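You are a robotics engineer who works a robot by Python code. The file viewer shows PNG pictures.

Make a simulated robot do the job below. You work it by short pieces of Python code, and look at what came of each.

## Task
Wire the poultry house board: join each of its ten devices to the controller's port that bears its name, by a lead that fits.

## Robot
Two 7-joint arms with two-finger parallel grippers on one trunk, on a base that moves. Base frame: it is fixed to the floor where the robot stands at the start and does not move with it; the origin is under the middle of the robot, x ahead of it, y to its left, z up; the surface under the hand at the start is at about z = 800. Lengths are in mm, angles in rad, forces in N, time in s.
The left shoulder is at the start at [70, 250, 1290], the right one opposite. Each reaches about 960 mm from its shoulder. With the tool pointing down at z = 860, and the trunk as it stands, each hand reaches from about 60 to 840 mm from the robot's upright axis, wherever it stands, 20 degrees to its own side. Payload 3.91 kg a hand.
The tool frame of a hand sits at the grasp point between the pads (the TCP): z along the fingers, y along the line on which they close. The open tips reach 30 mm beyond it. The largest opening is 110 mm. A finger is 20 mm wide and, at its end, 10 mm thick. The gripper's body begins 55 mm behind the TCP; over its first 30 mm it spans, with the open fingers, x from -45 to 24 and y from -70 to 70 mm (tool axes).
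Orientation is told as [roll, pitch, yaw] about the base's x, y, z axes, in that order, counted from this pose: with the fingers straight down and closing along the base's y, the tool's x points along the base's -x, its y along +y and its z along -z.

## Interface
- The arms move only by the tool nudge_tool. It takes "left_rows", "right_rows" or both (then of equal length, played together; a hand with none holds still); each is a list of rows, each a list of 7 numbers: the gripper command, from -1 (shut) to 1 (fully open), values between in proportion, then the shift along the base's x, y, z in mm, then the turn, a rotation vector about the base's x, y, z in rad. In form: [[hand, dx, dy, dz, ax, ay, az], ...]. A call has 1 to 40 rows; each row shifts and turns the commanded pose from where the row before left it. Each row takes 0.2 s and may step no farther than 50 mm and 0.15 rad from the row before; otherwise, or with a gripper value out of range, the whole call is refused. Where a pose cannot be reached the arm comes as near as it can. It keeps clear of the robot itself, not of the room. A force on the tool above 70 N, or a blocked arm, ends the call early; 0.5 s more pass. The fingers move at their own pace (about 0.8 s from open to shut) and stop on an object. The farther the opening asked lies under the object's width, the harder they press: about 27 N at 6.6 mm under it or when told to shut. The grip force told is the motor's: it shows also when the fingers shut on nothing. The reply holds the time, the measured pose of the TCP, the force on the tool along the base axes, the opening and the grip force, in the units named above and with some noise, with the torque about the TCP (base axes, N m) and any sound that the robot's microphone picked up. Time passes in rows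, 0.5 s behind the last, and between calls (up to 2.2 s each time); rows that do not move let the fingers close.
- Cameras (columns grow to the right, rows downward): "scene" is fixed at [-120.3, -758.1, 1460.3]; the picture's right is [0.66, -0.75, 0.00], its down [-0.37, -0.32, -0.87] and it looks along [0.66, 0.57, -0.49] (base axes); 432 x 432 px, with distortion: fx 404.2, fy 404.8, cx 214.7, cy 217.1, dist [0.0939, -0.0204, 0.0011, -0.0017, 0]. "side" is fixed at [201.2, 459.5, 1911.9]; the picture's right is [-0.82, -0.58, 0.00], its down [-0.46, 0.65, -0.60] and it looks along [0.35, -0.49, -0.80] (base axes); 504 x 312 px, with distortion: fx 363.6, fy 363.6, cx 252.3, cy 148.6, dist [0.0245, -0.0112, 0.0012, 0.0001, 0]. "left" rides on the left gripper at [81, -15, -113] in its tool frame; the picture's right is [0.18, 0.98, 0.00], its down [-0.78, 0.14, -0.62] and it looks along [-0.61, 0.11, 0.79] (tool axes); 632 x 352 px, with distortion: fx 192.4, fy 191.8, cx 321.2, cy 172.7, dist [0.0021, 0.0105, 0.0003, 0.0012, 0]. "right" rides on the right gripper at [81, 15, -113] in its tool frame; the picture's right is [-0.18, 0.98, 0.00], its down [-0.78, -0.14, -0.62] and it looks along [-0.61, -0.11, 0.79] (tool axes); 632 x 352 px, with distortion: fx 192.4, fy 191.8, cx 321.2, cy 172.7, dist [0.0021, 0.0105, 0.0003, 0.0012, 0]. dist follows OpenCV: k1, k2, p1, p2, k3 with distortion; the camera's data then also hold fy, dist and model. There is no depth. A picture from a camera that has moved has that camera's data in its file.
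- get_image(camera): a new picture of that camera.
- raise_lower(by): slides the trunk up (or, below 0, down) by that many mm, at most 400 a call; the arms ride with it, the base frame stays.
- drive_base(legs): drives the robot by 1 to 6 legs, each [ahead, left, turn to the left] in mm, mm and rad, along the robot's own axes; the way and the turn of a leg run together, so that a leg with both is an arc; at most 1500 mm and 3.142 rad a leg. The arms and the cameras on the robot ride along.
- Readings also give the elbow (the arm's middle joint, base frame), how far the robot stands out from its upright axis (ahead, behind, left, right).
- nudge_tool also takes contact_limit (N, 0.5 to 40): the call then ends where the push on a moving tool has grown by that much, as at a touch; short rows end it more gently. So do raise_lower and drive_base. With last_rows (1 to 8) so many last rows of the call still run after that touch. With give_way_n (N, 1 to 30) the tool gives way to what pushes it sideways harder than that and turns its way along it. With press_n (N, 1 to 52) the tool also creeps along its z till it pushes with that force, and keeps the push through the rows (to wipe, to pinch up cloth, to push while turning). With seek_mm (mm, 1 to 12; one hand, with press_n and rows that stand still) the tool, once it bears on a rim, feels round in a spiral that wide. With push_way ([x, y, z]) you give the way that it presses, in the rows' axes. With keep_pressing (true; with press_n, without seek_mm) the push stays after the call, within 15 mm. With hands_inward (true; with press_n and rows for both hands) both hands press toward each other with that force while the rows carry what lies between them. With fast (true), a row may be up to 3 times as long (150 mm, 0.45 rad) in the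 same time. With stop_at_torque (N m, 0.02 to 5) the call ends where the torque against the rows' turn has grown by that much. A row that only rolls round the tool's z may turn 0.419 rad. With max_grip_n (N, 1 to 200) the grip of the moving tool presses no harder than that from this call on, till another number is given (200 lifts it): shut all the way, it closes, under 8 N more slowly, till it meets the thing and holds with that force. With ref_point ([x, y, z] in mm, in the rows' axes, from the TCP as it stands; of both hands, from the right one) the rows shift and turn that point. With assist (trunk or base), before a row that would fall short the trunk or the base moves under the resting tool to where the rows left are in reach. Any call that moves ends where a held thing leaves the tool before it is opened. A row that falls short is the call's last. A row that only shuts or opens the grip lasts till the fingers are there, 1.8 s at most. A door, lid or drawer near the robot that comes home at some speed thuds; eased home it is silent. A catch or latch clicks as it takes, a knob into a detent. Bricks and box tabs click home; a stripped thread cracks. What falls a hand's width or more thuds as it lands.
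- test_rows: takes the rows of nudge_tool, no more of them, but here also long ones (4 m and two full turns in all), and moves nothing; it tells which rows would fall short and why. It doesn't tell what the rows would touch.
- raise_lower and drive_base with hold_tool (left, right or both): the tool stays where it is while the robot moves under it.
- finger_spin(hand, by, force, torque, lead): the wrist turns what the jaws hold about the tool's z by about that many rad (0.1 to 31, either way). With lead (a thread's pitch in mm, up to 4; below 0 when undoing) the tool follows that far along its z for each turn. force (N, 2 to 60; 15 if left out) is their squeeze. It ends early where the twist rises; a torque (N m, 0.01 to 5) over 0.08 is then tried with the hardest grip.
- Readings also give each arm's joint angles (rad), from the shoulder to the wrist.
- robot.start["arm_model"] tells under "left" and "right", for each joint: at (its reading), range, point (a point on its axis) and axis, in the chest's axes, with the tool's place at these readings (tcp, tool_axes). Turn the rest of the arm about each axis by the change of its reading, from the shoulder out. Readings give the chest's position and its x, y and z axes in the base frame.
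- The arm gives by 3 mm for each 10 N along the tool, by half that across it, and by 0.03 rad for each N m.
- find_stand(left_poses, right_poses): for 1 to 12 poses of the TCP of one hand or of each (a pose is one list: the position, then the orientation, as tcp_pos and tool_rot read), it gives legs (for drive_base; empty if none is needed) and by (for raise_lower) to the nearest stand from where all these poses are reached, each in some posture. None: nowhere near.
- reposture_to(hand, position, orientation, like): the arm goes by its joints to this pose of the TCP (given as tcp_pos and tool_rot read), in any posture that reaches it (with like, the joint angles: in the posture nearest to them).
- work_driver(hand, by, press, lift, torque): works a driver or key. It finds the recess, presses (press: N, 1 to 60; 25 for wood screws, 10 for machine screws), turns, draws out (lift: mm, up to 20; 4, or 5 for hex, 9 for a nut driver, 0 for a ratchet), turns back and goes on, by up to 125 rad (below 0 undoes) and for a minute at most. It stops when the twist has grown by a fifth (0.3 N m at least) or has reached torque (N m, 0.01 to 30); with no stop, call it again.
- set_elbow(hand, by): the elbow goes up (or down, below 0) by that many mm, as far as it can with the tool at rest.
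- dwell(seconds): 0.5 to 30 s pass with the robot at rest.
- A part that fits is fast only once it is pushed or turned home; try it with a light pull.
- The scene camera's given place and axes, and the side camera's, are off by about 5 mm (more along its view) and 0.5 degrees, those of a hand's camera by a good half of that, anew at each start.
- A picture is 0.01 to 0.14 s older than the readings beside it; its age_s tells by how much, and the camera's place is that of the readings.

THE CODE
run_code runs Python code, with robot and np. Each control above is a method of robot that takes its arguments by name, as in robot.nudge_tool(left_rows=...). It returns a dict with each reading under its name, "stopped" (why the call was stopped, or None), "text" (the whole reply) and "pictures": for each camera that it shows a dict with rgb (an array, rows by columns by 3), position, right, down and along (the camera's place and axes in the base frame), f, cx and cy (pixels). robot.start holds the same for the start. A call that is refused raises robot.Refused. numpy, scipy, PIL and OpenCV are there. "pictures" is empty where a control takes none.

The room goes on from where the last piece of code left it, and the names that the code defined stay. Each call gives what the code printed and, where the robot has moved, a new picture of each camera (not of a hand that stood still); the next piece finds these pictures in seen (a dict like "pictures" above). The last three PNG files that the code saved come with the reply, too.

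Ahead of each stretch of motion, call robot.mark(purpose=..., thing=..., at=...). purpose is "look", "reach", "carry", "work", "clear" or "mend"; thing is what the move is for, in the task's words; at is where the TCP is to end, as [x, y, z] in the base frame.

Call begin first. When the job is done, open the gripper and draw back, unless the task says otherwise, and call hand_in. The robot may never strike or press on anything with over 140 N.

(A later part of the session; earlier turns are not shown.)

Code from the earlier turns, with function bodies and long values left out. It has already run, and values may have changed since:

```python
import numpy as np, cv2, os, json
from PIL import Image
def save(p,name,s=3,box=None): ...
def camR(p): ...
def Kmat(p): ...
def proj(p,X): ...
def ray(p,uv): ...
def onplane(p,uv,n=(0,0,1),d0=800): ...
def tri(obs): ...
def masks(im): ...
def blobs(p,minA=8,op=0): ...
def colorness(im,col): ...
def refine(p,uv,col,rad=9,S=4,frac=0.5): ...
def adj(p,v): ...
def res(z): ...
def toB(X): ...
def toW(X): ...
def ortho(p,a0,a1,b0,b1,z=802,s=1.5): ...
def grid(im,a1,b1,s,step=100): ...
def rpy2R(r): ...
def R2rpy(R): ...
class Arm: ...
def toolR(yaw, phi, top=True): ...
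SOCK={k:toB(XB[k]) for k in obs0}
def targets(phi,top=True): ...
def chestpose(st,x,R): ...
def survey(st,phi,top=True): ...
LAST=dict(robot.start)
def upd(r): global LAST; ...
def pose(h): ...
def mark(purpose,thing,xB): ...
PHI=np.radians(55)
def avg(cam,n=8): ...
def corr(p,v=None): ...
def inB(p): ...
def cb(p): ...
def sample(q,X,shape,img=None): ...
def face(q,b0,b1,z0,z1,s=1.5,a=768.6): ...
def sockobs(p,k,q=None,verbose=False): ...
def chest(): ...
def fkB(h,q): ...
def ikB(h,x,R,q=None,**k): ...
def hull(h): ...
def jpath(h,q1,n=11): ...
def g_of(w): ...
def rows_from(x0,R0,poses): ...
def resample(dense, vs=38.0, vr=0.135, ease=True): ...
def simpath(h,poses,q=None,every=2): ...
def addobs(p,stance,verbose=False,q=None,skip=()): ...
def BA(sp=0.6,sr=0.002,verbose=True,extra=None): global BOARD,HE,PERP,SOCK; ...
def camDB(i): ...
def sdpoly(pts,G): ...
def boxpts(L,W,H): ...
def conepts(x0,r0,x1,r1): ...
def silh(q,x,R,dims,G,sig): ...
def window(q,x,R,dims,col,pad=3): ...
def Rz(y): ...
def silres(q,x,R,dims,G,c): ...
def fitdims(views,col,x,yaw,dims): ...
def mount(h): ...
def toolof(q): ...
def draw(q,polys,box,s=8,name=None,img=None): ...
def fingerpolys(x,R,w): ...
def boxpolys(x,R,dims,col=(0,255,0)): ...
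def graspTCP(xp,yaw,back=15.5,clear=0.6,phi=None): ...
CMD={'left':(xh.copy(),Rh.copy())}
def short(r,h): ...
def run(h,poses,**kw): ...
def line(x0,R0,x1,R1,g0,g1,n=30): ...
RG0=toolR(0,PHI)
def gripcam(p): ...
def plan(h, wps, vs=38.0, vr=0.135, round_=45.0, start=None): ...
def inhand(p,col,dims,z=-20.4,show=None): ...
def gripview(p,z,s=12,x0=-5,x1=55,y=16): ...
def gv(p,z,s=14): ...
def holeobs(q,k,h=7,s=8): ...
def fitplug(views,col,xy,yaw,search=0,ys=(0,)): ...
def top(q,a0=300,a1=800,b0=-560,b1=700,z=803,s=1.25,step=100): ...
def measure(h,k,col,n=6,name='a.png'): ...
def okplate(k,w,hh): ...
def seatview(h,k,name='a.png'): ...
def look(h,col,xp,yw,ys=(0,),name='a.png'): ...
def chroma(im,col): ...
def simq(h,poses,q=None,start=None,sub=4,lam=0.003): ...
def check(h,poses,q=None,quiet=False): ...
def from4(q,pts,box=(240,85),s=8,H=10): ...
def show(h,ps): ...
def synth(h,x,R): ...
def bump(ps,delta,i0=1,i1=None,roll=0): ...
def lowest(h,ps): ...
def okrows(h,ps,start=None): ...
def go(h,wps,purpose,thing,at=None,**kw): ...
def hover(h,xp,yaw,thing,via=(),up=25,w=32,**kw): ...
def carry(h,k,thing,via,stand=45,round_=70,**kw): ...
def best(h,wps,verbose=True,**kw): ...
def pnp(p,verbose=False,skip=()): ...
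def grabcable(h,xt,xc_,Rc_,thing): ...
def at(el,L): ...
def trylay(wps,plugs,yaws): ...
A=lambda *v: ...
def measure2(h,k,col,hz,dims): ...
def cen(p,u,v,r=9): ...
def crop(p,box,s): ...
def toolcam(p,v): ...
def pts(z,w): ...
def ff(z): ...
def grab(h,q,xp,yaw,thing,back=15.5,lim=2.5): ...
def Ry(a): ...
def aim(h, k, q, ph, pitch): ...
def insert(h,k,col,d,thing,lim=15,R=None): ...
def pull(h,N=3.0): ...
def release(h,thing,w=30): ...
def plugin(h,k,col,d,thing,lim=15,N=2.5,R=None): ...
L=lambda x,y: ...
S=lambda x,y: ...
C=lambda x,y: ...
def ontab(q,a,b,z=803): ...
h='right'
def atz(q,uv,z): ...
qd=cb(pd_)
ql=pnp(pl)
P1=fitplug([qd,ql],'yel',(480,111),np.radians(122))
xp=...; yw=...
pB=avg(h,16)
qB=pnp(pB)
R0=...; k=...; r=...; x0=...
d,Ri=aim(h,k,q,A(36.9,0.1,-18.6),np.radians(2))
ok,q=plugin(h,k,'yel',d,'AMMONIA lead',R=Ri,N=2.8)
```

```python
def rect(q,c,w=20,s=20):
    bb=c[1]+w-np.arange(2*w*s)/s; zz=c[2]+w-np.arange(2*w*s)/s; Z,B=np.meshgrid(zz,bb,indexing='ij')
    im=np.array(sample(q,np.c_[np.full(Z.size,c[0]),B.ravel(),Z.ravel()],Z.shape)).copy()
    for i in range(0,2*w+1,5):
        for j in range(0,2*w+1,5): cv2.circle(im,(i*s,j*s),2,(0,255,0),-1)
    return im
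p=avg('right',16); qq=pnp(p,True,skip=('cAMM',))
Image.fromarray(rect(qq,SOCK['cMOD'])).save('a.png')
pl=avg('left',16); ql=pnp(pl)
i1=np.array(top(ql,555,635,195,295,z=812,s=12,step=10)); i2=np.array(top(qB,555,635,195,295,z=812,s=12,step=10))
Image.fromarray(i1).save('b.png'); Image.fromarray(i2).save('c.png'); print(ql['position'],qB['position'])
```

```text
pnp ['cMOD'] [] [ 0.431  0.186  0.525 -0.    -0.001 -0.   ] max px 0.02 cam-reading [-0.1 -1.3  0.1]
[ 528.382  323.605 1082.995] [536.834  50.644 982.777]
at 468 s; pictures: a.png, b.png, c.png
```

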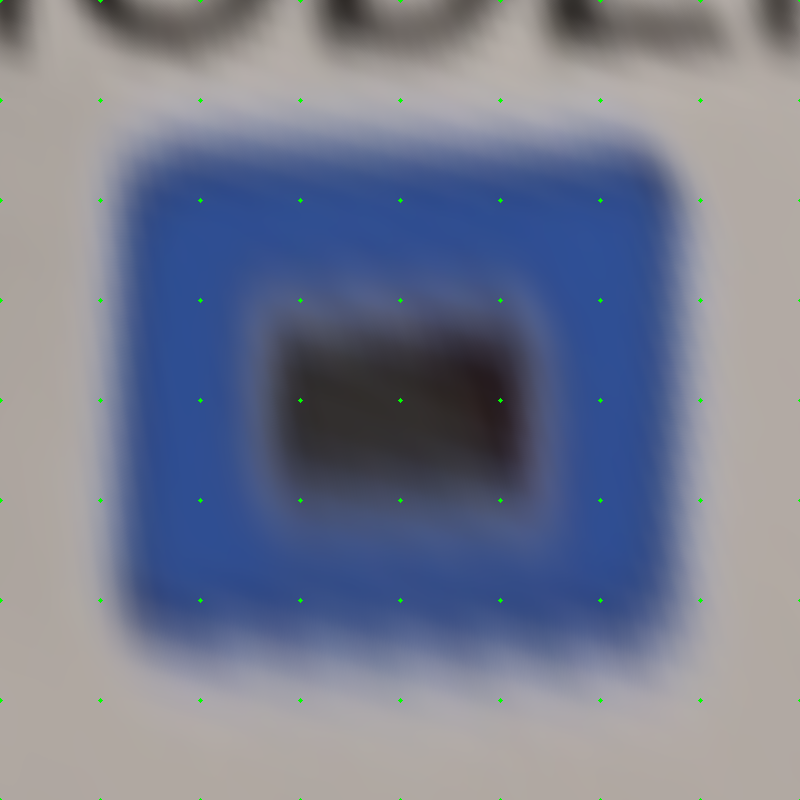

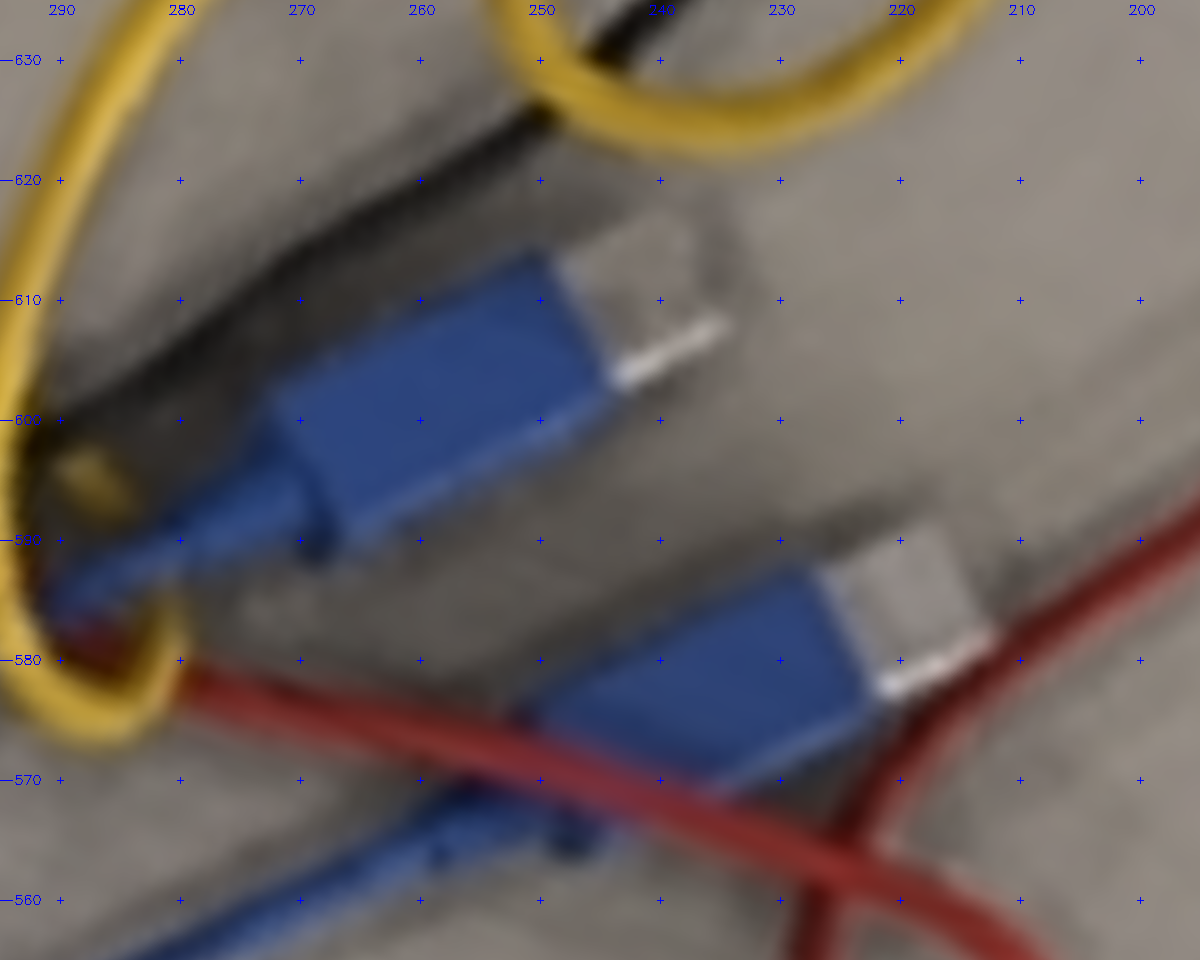

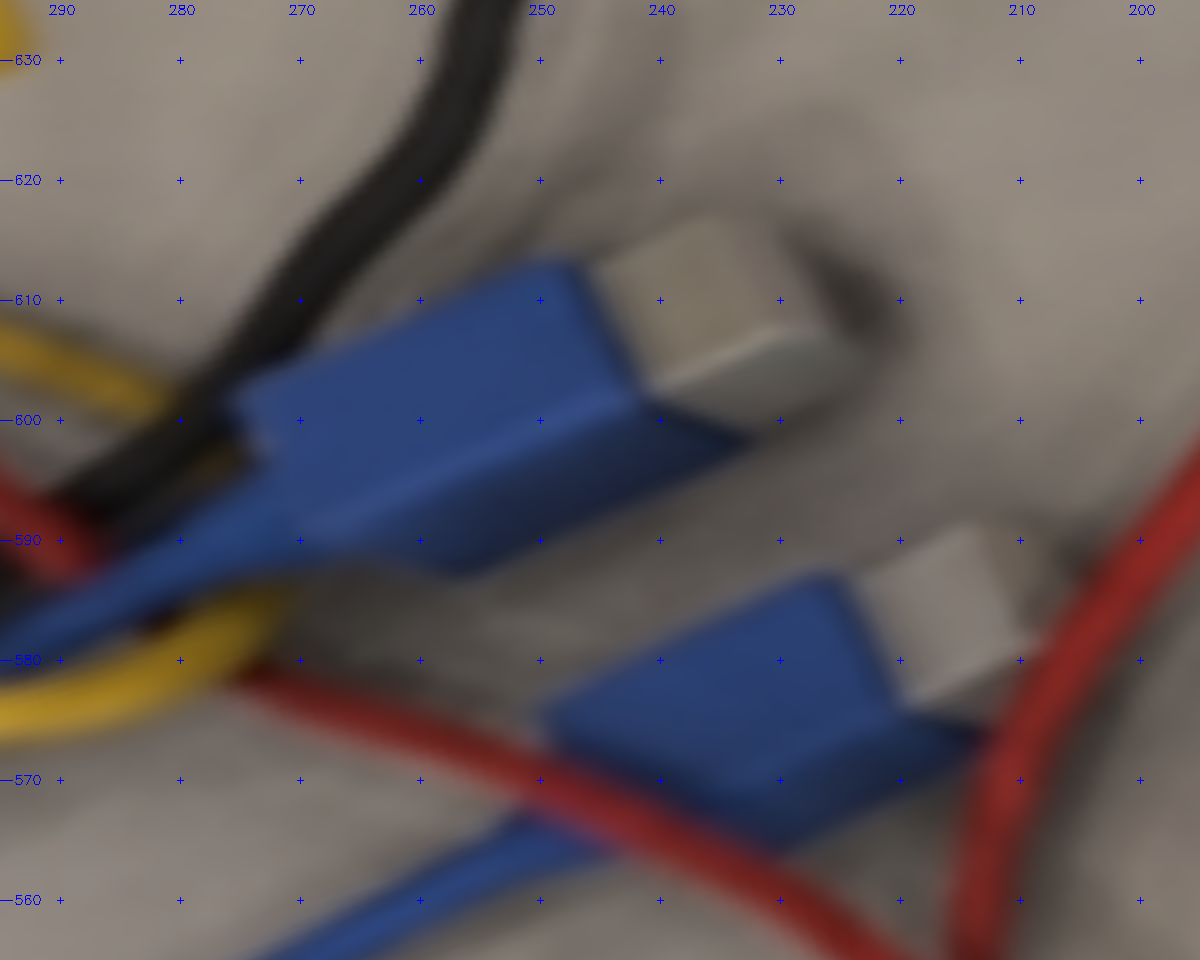

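```python
h='right'; release(h,'AMMONIA lead'); x0,R0=CMD[h]
r=go(h,[(x0+[-58,0,42],R0,None),(A(590,-70,1010),toolR(np.radians(25),PHI),None),(A(510,-170,1000),toolR(np.radians(70),PHI),None)],'clear','AMMONIA lead',round_=60)
ps_=avg('scene',12); pd_=avg('side',8); qs=cb(ps_); qd=cb(pd_); pr=avg('right',12); qr=pnp(pr,True)
ims=[np.array(top(q_,380,660,180,600,s=2,step=50)) for q_ in (qs,qd,qr,ql)]
Image.fromarray(np.vstack([np.hstack(ims[:2]),np.hstack(ims[2:])])).save('b.png')
```

```text
t 468.8 stop None | tcp [729.   23.3 952.1] F [-0.3  0.4  0.7] w 29.9 gf 0.0 q [ 1.63  0.07 -2.02  1.46  0.58 -1.16 -1.29] elb [ 470. -302. 1214.]
pitch 1.5 cost 3.45
rows 13 min margin 0.03 max err 0.0 max dq 0.18 elbow z min 1221 end q [ 2.12  0.85 -2.53  2.18  0.24  0.07 -1.83] elbow [ 313. -580. 1327.] | every row is in reach
t 472.6 stop None | tcp [ 511.3 -169.8  999.8] F [-1.1 -0.6 -0.3] w 29.9 gf 0.0 q [ 2.12  0.85 -2.52  2.17  0.22  0.07 -1.82] elb [ 308. -581. 1324.]
pnp [] [] [ 0.046  0.423  0.678  0.    -0.    -0.   ]  cam-reading [ 0.1  0.1 -0.4]
at 473 s; pictures: scene, right, side, b.png
```

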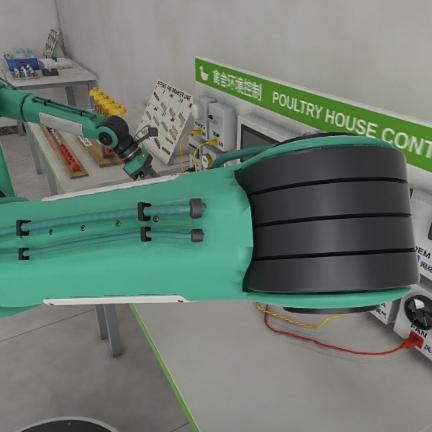

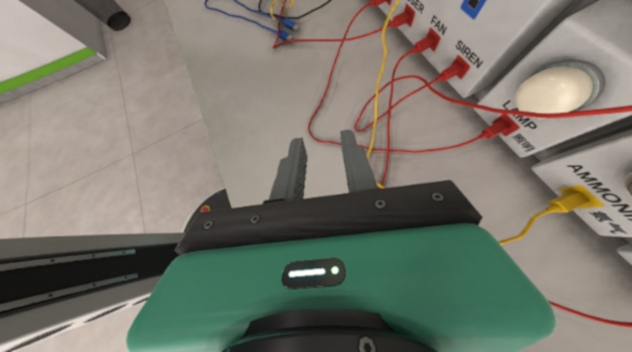

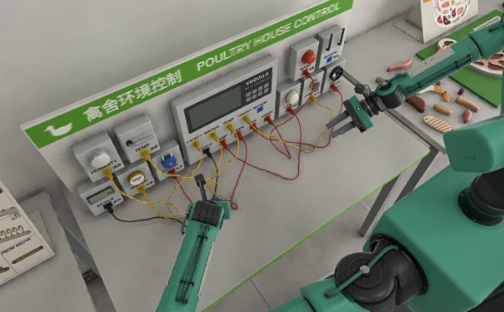

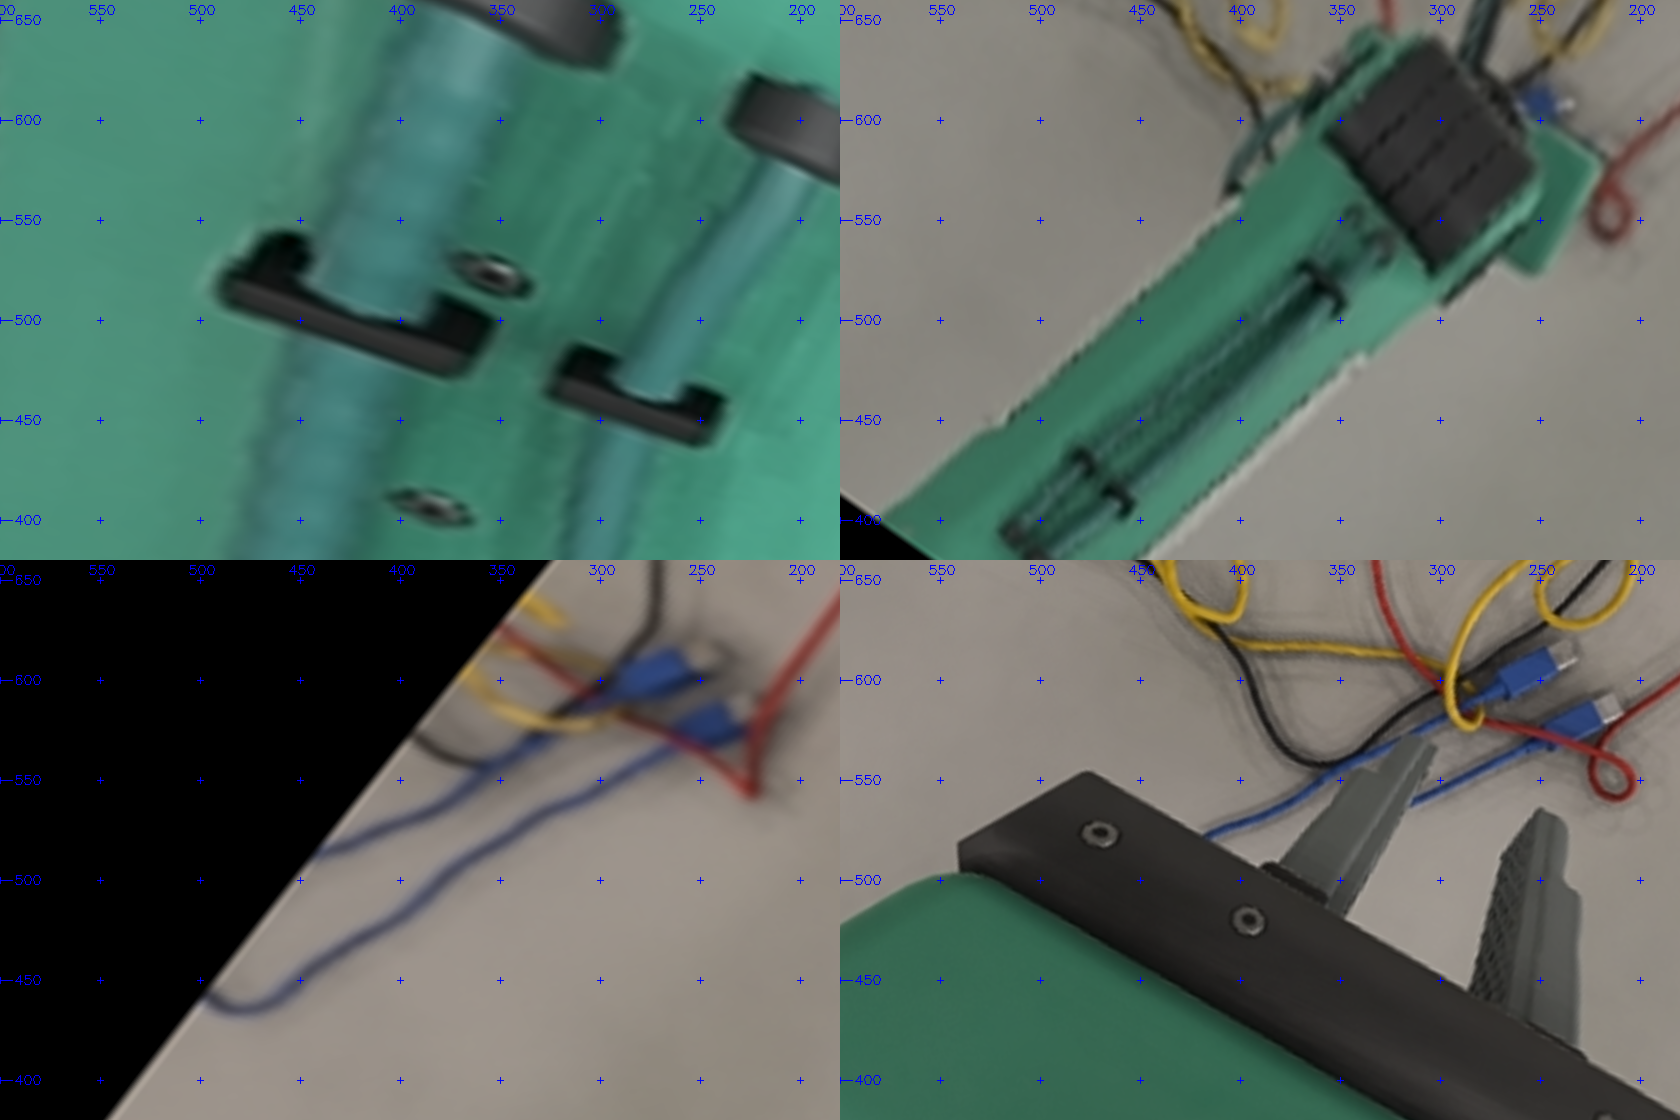

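```python
for uv in ((500,528),(400,495),(340,467),(300,455),(250,445),(200,442),(165,448),(138,470),(150,490),(200,498),(300,530)):
    print(atz(qs,(100+uv[0]/8-.5,150+uv[1]/8-.5),802.5).round(),end=' ')
print()
h='left'
for yw_,ln in ((-25,10),(-25,18),(-15,15),(-35,15)):
    Rc=toolR(np.radians(yw_),np.radians(ln)); ps=plan(h,[(A(495,470,870),Rc,g_of(22))]); print(yw_,ln,end=' '); check(h,ps)
```

```text
[549. 362. 802.] [523. 409. 802.] [509. 445. 802.] [498. 463. 802.] [482. 483. 802.] [464. 496. 802.] [450. 498. 802.] [434. 484. 802.] [433. 464. 802.] [449. 447. 802.] [476. 401. 802.] 
-25 10 rows 6 min margin 0.00 max err 0.0 max dq 0.09 elbow z min 1177 end q [ 1.29  1.47 -1.64  1.85  1.44 -1.07 -3.  ] elbow [ 137.  608. 1179.] | left hand would fall short: row 4, 5, 6 (row 4: joint 7 at its end (1 is at the shoulder); short by 34.0 mm and 0.087 rad; another posture of the arm reaches the last pose; with assist the robot looks for a place from which the rows are in reach)
-25 18 rows 6 min margin 0.00 max err 0.0 max dq 0.09 elbow z min 1178 end q [ 1.25  1.52 -1.63  1.89  1.44 -0.9  -3.  ] elbow [ 116.  611. 1184.] | left hand would fall short: row 4, 5, 6 (row 4: joint 3, 7 at its end (1 is at the shoulder); short by 30.0 mm and 0.052 rad; another posture of the arm reaches the last pose; with assist the robot looks for a place from which the rows are in reach)
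-15 15 rows 6 min margin 0.05 max err 0.0 max dq 0.07 elbow z min 1177 end q [ 1.22  1.5  -1.59  1.9   1.37 -0.97 -2.95] elbow [ 123.  610. 1181.] | every row is in reach
-35 15 rows 6 min margin 0.00 max err 0.0 max dq 0.12 elbow z min 1178 end q [ 1.3   1.5  -1.67  1.85  1.52 -0.97 -3.  ] elbow [ 125.  609. 1182.] | left hand would fall short: row 3, 4, 5, 6 (row 3: joint 3, 7 at its end (1 is at the shoulder); short by 35.0 mm and 0.07 rad; another posture of the arm reaches the last pose; with assist the robot looks for a place from which the rows are in reach)
at 473 s; pictures: scene, side
```

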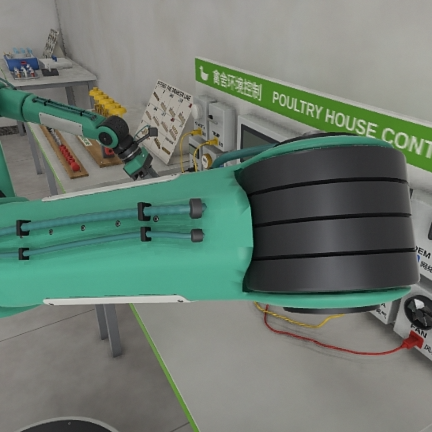

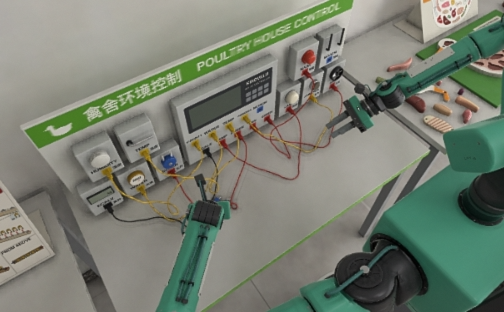

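```python
h='left'; Rc=toolR(np.radians(-6),np.radians(10)); cab=A(474,489,802.3)
zt=Rc[:,2]; xc=cab-zt*((cab[2]-831.7)/zt[2]); print(xc)
r=go(h,[(A(478,465,900),None,None),(xc+[0,0,30],Rc,g_of(22))],'reach','MODEM lead',xc,round_=40)
p=avg(h,8); q=pnp(p,True); xt,Rt=toolof(q); print(xt.round(1))
Image.fromarray(np.array(top(q,410,560,410,560,z=802.3,s=6,step=10))).save('a.png')
```

```text
[468.844 489.542 831.7  ]
pitch 0.75 cost 0.94
rows 7 min margin 0.16 max err 0.0 max dq 0.06 elbow z min 1178 end q [ 1.21  1.53 -1.6   1.9   1.36 -1.04 -2.81] elbow [ 112.  611. 1184.] | every row is in reach
t 474.5 stop None | tcp [467.4 490.3 860. ] F [ 0.1  0.3 -0.1] w 22.6 gf 0.1 q [ 1.15  1.53 -1.55  1.9   1.37 -1.04 -2.83] elb [ 109.  610. 1183.]
pnp [] [] [ 0.591 -1.06  -0.521 -0.    -0.    -0.   ]  cam-reading [-0.1 -0.5 -1.2]
[467.2 489.8 858.8]
at 475 s; pictures: scene, left, side, a.png
```

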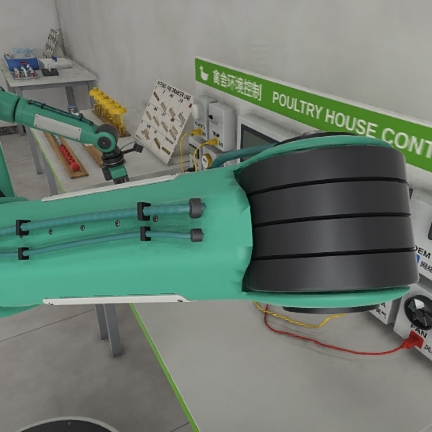

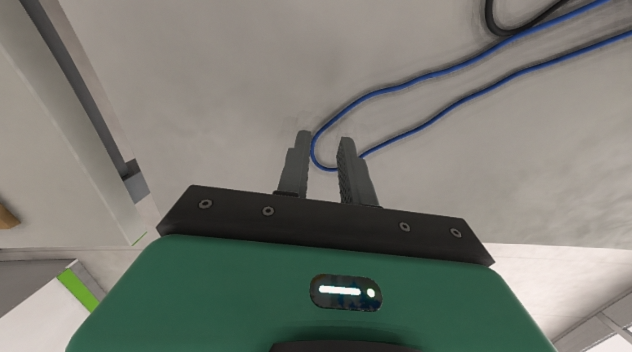

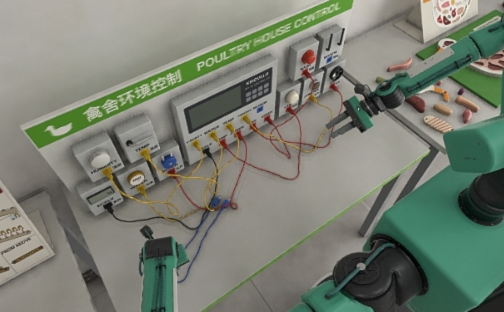

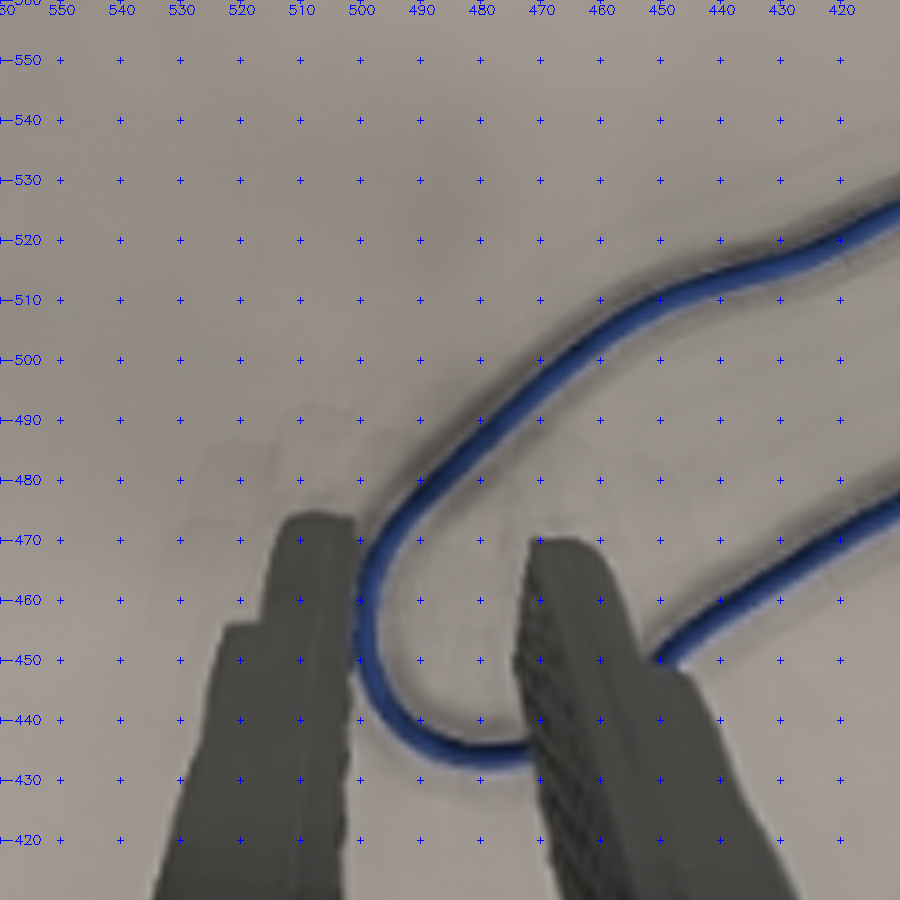

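```python
cab=A(472,493,802.3); xc=cab-zt*((cab[2]-831.7)/zt[2])
ok=grabcable(h,xt,xc,Rc,'MODEM lead'); print(ok,LAST['left_grip_width'])
p=avg(h,4); save(p,'a.png',4,(240,60,480,220))
```

```text
t 477.0 stop stopped in row 7 (left hand): the force on the tool changed by as much as was asked; the commanded pose now lies on the row's line, as far along as the tool got | tcp [467.2 493.  831.7] F [0.4 0.1 0.9] w 22.6 gf 0.1 q [ 1.11  1.51 -1.57  1.86  1.34 -0.98 -2.82] elb [ 116.  609. 1178.]
   >> stopped in row 7 (left hand): the force on the tool changed by as much as was asked; the commanded pose now lies on the row's line, as far along as the tool got
t 477.9 stop None | tcp [466.7 493.2 831.8] F [-0.7  0.1  0.8] w 2.6 gf 27.3 q [ 1.11  1.51 -1.57  1.86  1.34 -0.98 -2.82] elb [ 116.  609. 1178.]
True 2.6
at 478 s; pictures: scene, left, side, a.png
```

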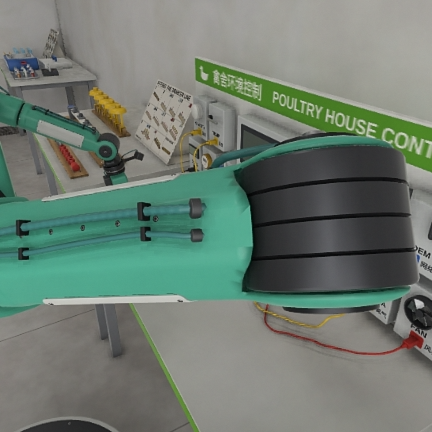

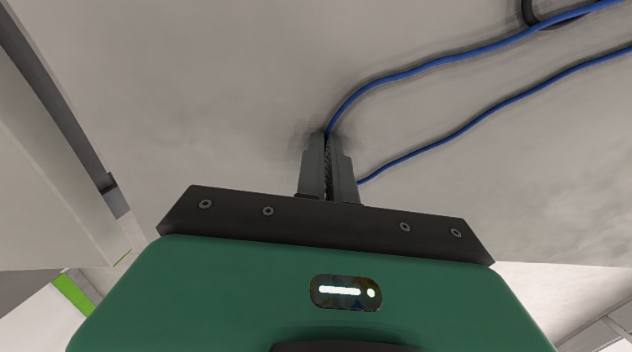

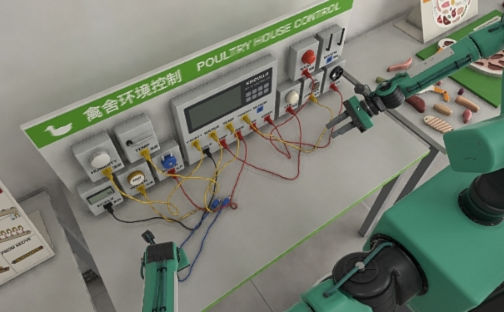

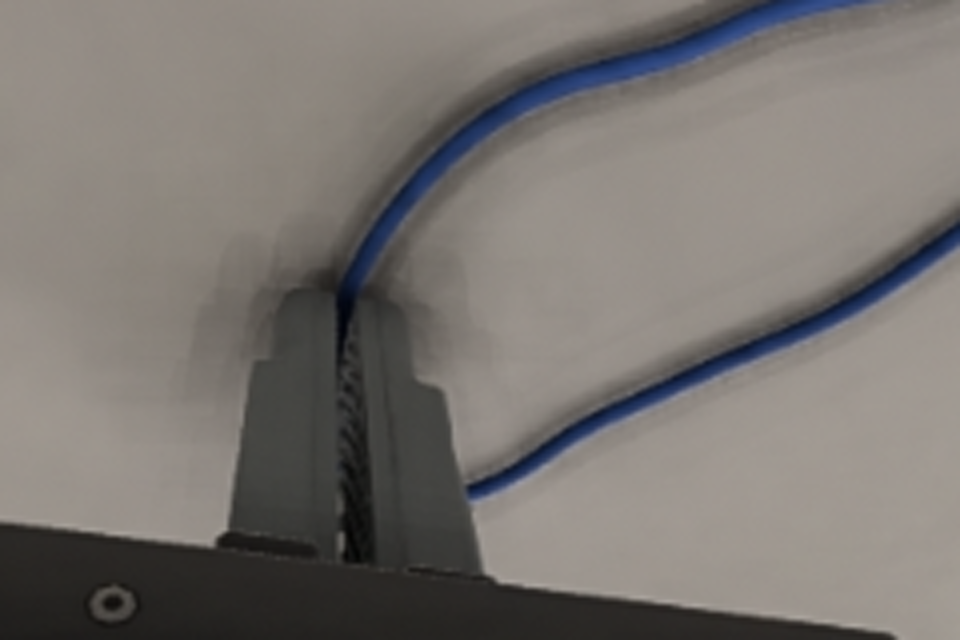

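```python
R1_=toolR(np.radians(-2),np.radians(16))
ps=plan(h,[(A(462,500,895),None,None),(A(436,568,915),R1_,None)],vs=10,round_=25)
if check(h,ps):
    mark('work','MODEM lead',ps[-1][0]); r=run(h,ps,contact_limit=3)
pr=avg('right',8); save(pr,'a.png',10,(190,0,340,70)); pd_=avg('side',8); save(pd_,'b.png',10,(150,160,260,280))
```

```text
rows 15 min margin 0.02 max err 0.0 max dq 0.02 elbow z min 1179 end q [ 1.18  1.74 -1.51  1.9   1.48 -0.97 -2.98] elbow [  35.  610. 1216.] | every row is in reach
t 483.8 stop None | tcp [432.8 567.8 913.4] F [-0.5 -0.7 -0.2] w 2.6 gf 27.1 q [ 1.14  1.74 -1.48  1.9   1.49 -0.96 -3.  ] elb [  32.  608. 1221.]
at 484 s; pictures: scene, left, side, a.png, b.png
```

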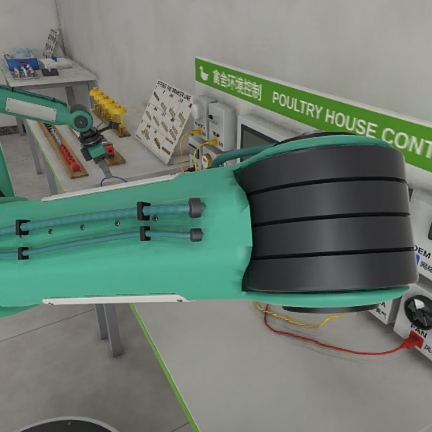

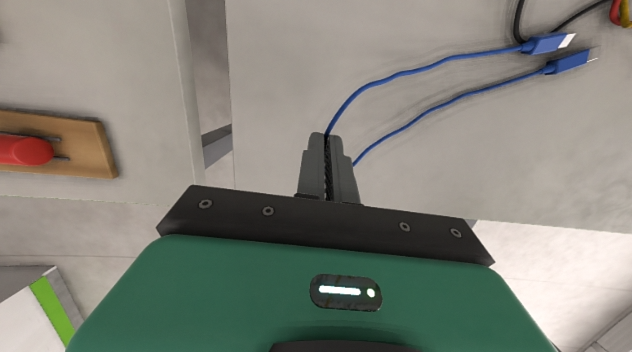

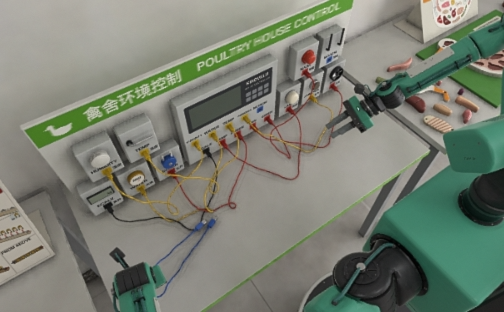

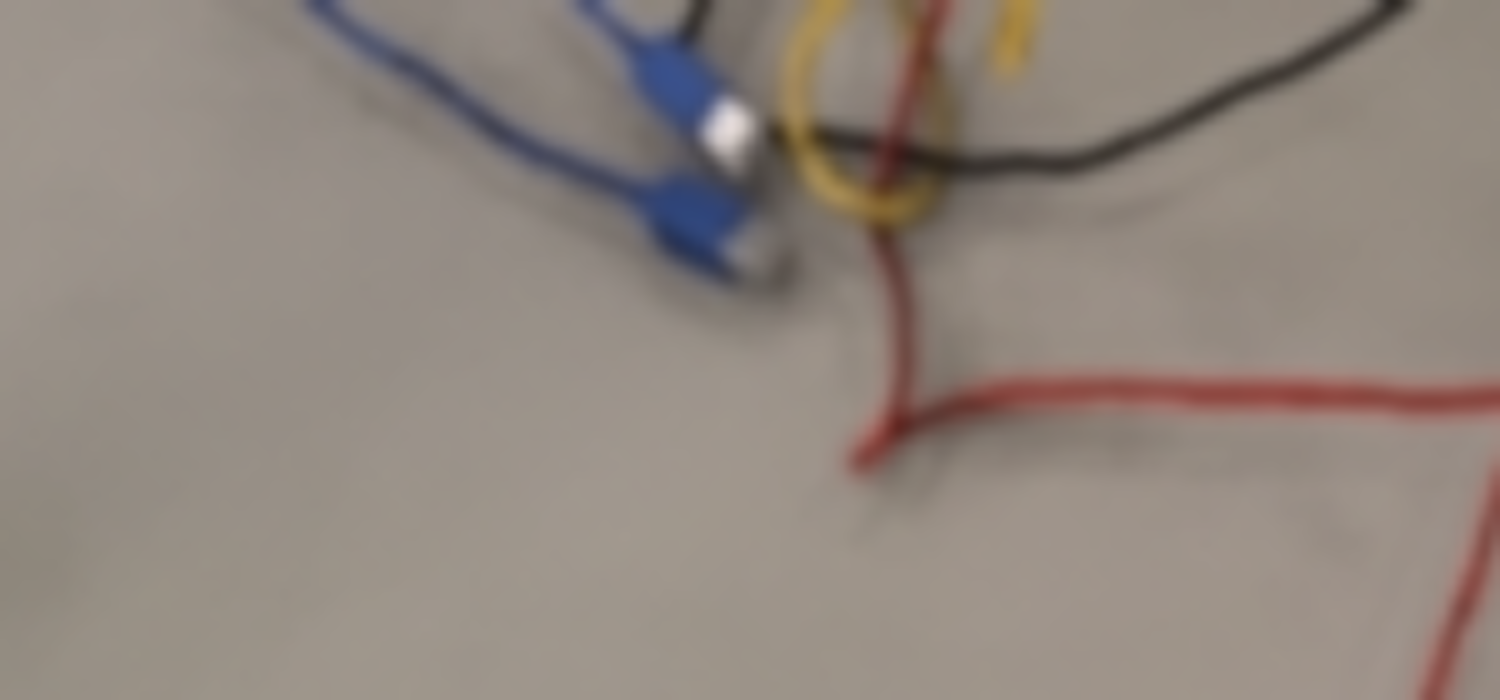

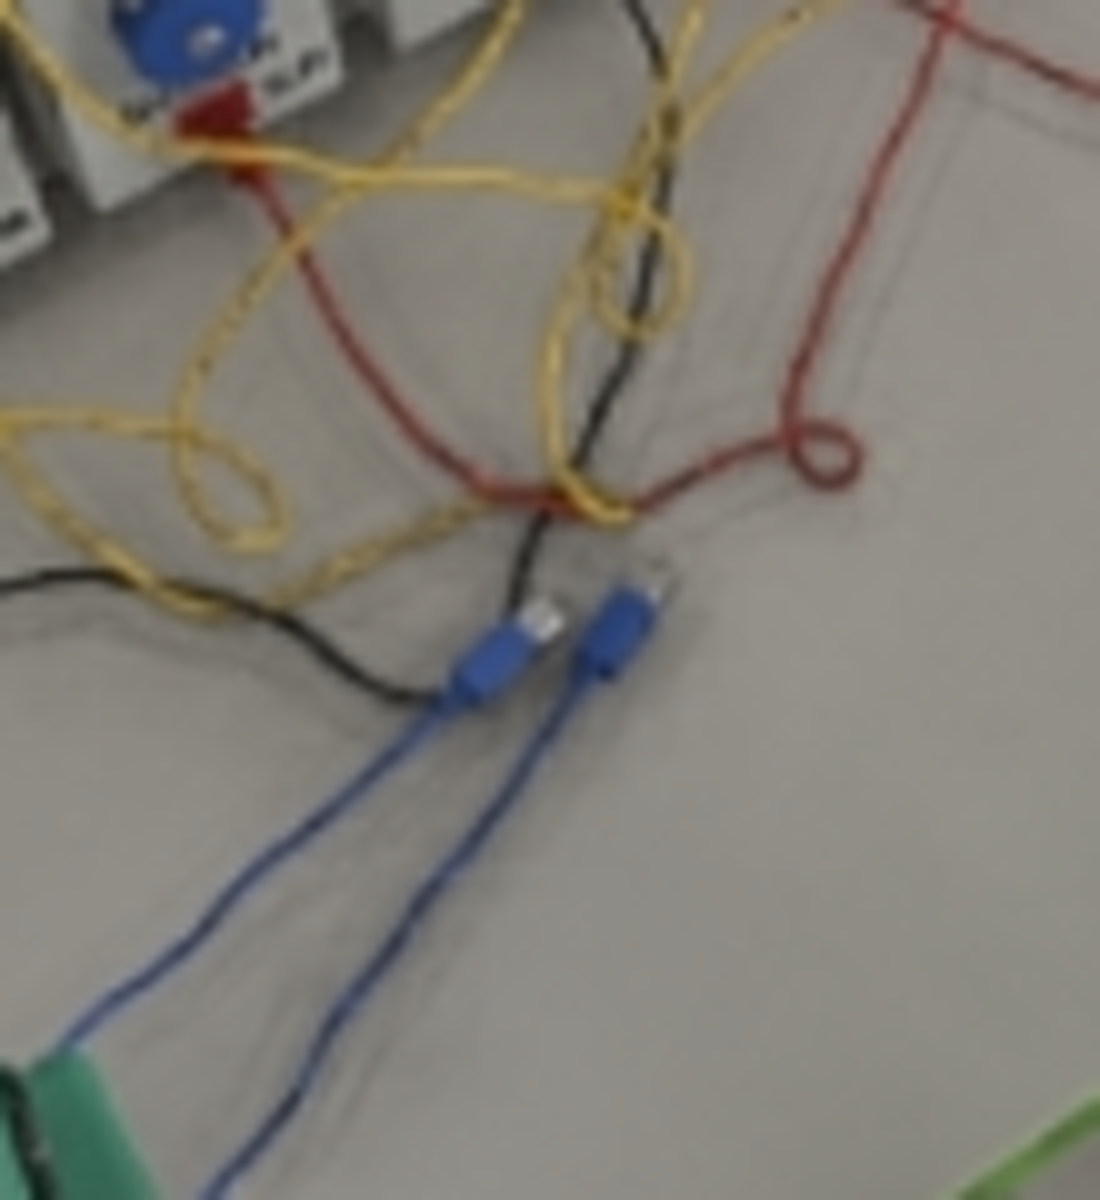

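```python
T=lambda y,l: toolR(np.radians(y),np.radians(l))
wps=[(A(352,525,897),T(45,5),None),(A(330,400,885),T(95,6),None),(A(338,250,875),T(140,12),None),(A(362,120,862),T(165,12),None),(A(398,0,846),T(172,10),None)]
ps=plan(h,wps,vs=28,round_=60); check(h,ps); show(h,ps)
```

```text
rows 30 min margin 0.10 max err 0.0 max dq 0.22 elbow z min 1018 end q [ 1.06  0.44 -1.49  2.01  1.27 -1.67  1.41] elbow [ 401.  364. 1018.] | every row is in reach
[429. 564. 913.] [ 1.14  1.75 -1.48  1.92  1.45 -0.98 -2.88] 0.12 0.0 [  33.  610. 1221.]
[416. 558. 911.] [ 1.13  1.76 -1.48  1.97  1.41 -1.01 -2.71] 0.18 0.0 [  29.  610. 1223.]
[403. 551. 908.] [ 1.12  1.77 -1.48  2.    1.38 -1.04 -2.54] 0.16 0.0 [  26.  609. 1225.]
[390. 544. 905.] [ 1.12  1.78 -1.49  2.04  1.36 -1.08 -2.39] 0.15 0.0 [  23.  609. 1227.]
[378. 537. 902.] [ 1.11  1.78 -1.5   2.06  1.35 -1.11 -2.24] 0.15 0.0 [  21.  608. 1228.]
[368. 528. 900.] [ 1.11  1.79 -1.5   2.09  1.35 -1.13 -2.09] 0.15 0.0 [  21.  608. 1228.]
[359. 517. 898.] [ 1.11  1.79 -1.51  2.11  1.36 -1.16 -1.94] 0.15 0.0 [  21.  608. 1228.]
[351. 502. 895.] [ 1.1   1.79 -1.52  2.16  1.32 -1.16 -1.76] 0.19 0.0 [  20.  608. 1229.]
[345. 485. 893.] [ 1.1   1.78 -1.53  2.21  1.29 -1.18 -1.57] 0.19 0.0 [  24.  609. 1227.]
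[342. 467. 891.] [ 1.1   1.75 -1.53  2.25  1.26 -1.21 -1.37] 0.2 0.0 [  32.  610. 1222.]
[339. 448. 890.] [ 1.1   1.73 -1.54  2.29  1.23 -1.24 -1.17] 0.2 0.0 [  42.  611. 1217.]
[336. 429. 888.] [ 1.1   1.69 -1.55  2.32  1.21 -1.27 -0.98] 0.19 0.0 [  53.  612. 1211.]
[334. 410. 886.] [ 1.1   1.65 -1.55  2.35  1.2  -1.31 -0.78] 0.19 0.0 [  67.  613. 1204.]
[333. 389. 885.] [ 1.1   1.6  -1.55  2.37  1.18 -1.35 -0.58] 0.21 0.0 [  86.  613. 1195.]
[332. 364. 883.] [ 1.1   1.53 -1.55  2.4   1.17 -1.41 -0.36] 0.22 0.0 [ 111.  611. 1182.]
[333. 340. 881.] [ 1.1   1.45 -1.55  2.41  1.17 -1.47 -0.15] 0.21 0.0 [ 140.  607. 1168.]
[335. 315. 879.] [ 1.1   1.37 -1.55  2.41  1.19 -1.52  0.06] 0.21 0.0 [ 169.  600. 1153.]
[336. 290. 878.] [ 1.1   1.28 -1.54  2.41  1.21 -1.57  0.26] 0.2 0.0 [ 198.  590. 1138.]
[338. 265. 876.] [ 1.1   1.2  -1.53  2.39  1.24 -1.61  0.45] 0.19 0.0 [ 226.  577. 1124.]
[341. 240. 874.] [ 1.09  1.12 -1.52  2.37  1.27 -1.63  0.62] 0.17 0.0 [ 251.  562. 1110.]
[345. 213. 871.] [ 1.08  1.04 -1.52  2.35  1.28 -1.64  0.76] 0.14 0.0 [ 275.  545. 1096.]
[350. 186. 869.] [ 1.08  0.96 -1.51  2.33  1.3  -1.65  0.9 ] 0.14 0.0 [ 297.  527. 1083.]
[355. 160. 866.] [ 1.07  0.88 -1.5   2.3   1.31 -1.66  1.03] 0.13 0.0 [ 316.  507. 1070.]
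[360. 134. 863.] [ 1.06  0.81 -1.49  2.26  1.31 -1.66  1.15] 0.12 0.0 [ 333.  486. 1058.]
[367. 107. 860.] [ 1.06  0.73 -1.48  2.22  1.31 -1.66  1.23] 0.09 0.0 [ 350.  464. 1048.]
[374.  81. 857.] [ 1.06  0.66 -1.48  2.18  1.3  -1.67  1.29] 0.07 0.0 [ 365.  441. 1039.]
[381.  55. 853.] [ 1.06  0.59 -1.48  2.13  1.29 -1.67  1.33] 0.07 0.0 [ 378.  417. 1031.]
[389.  30. 850.] [ 1.06  0.52 -1.48  2.08  1.28 -1.67  1.37] 0.07 0.0 [ 389.  392. 1025.]
[395.   9. 847.] [ 1.06  0.47 -1.48  2.03  1.27 -1.67  1.4 ] 0.05 0.0 [ 397.  373. 1020.]
[398.   0. 846.] [ 1.06  0.44 -1.49  2.01  1.27 -1.67  1.41] 0.02 0.0 [ 401.  364. 1018.]
at 484 s; pictures: scene, side
```

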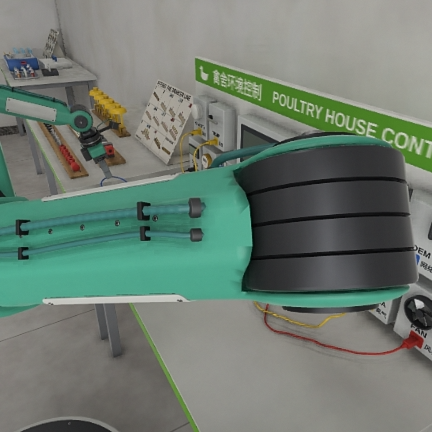

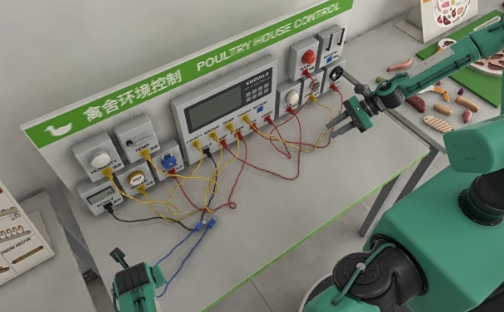

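```python
mark('carry','MODEM lead',ps[-1][0]); r=run(h,ps[:23]); rest=ps[23:]
pr=avg('right',8); save(pr,'a.png',8,(170,0,340,110)); pd_=avg('side',8); qd=cb(pd_); Image.fromarray(np.array(top(qd,300,660,0,560,s=2.5,step=50))).save('b.png')
```

```text
t 489.6 stop None | tcp [352.3 161.4 866.9] F [-0.4  1.   0.1] w 2.6 gf 27.3 q [ 1.09  0.89 -1.52  2.31  1.3  -1.64  1.02] elb [ 314.  510. 1073.]
at 490 s; pictures: scene, left, side, a.png, b.png
```

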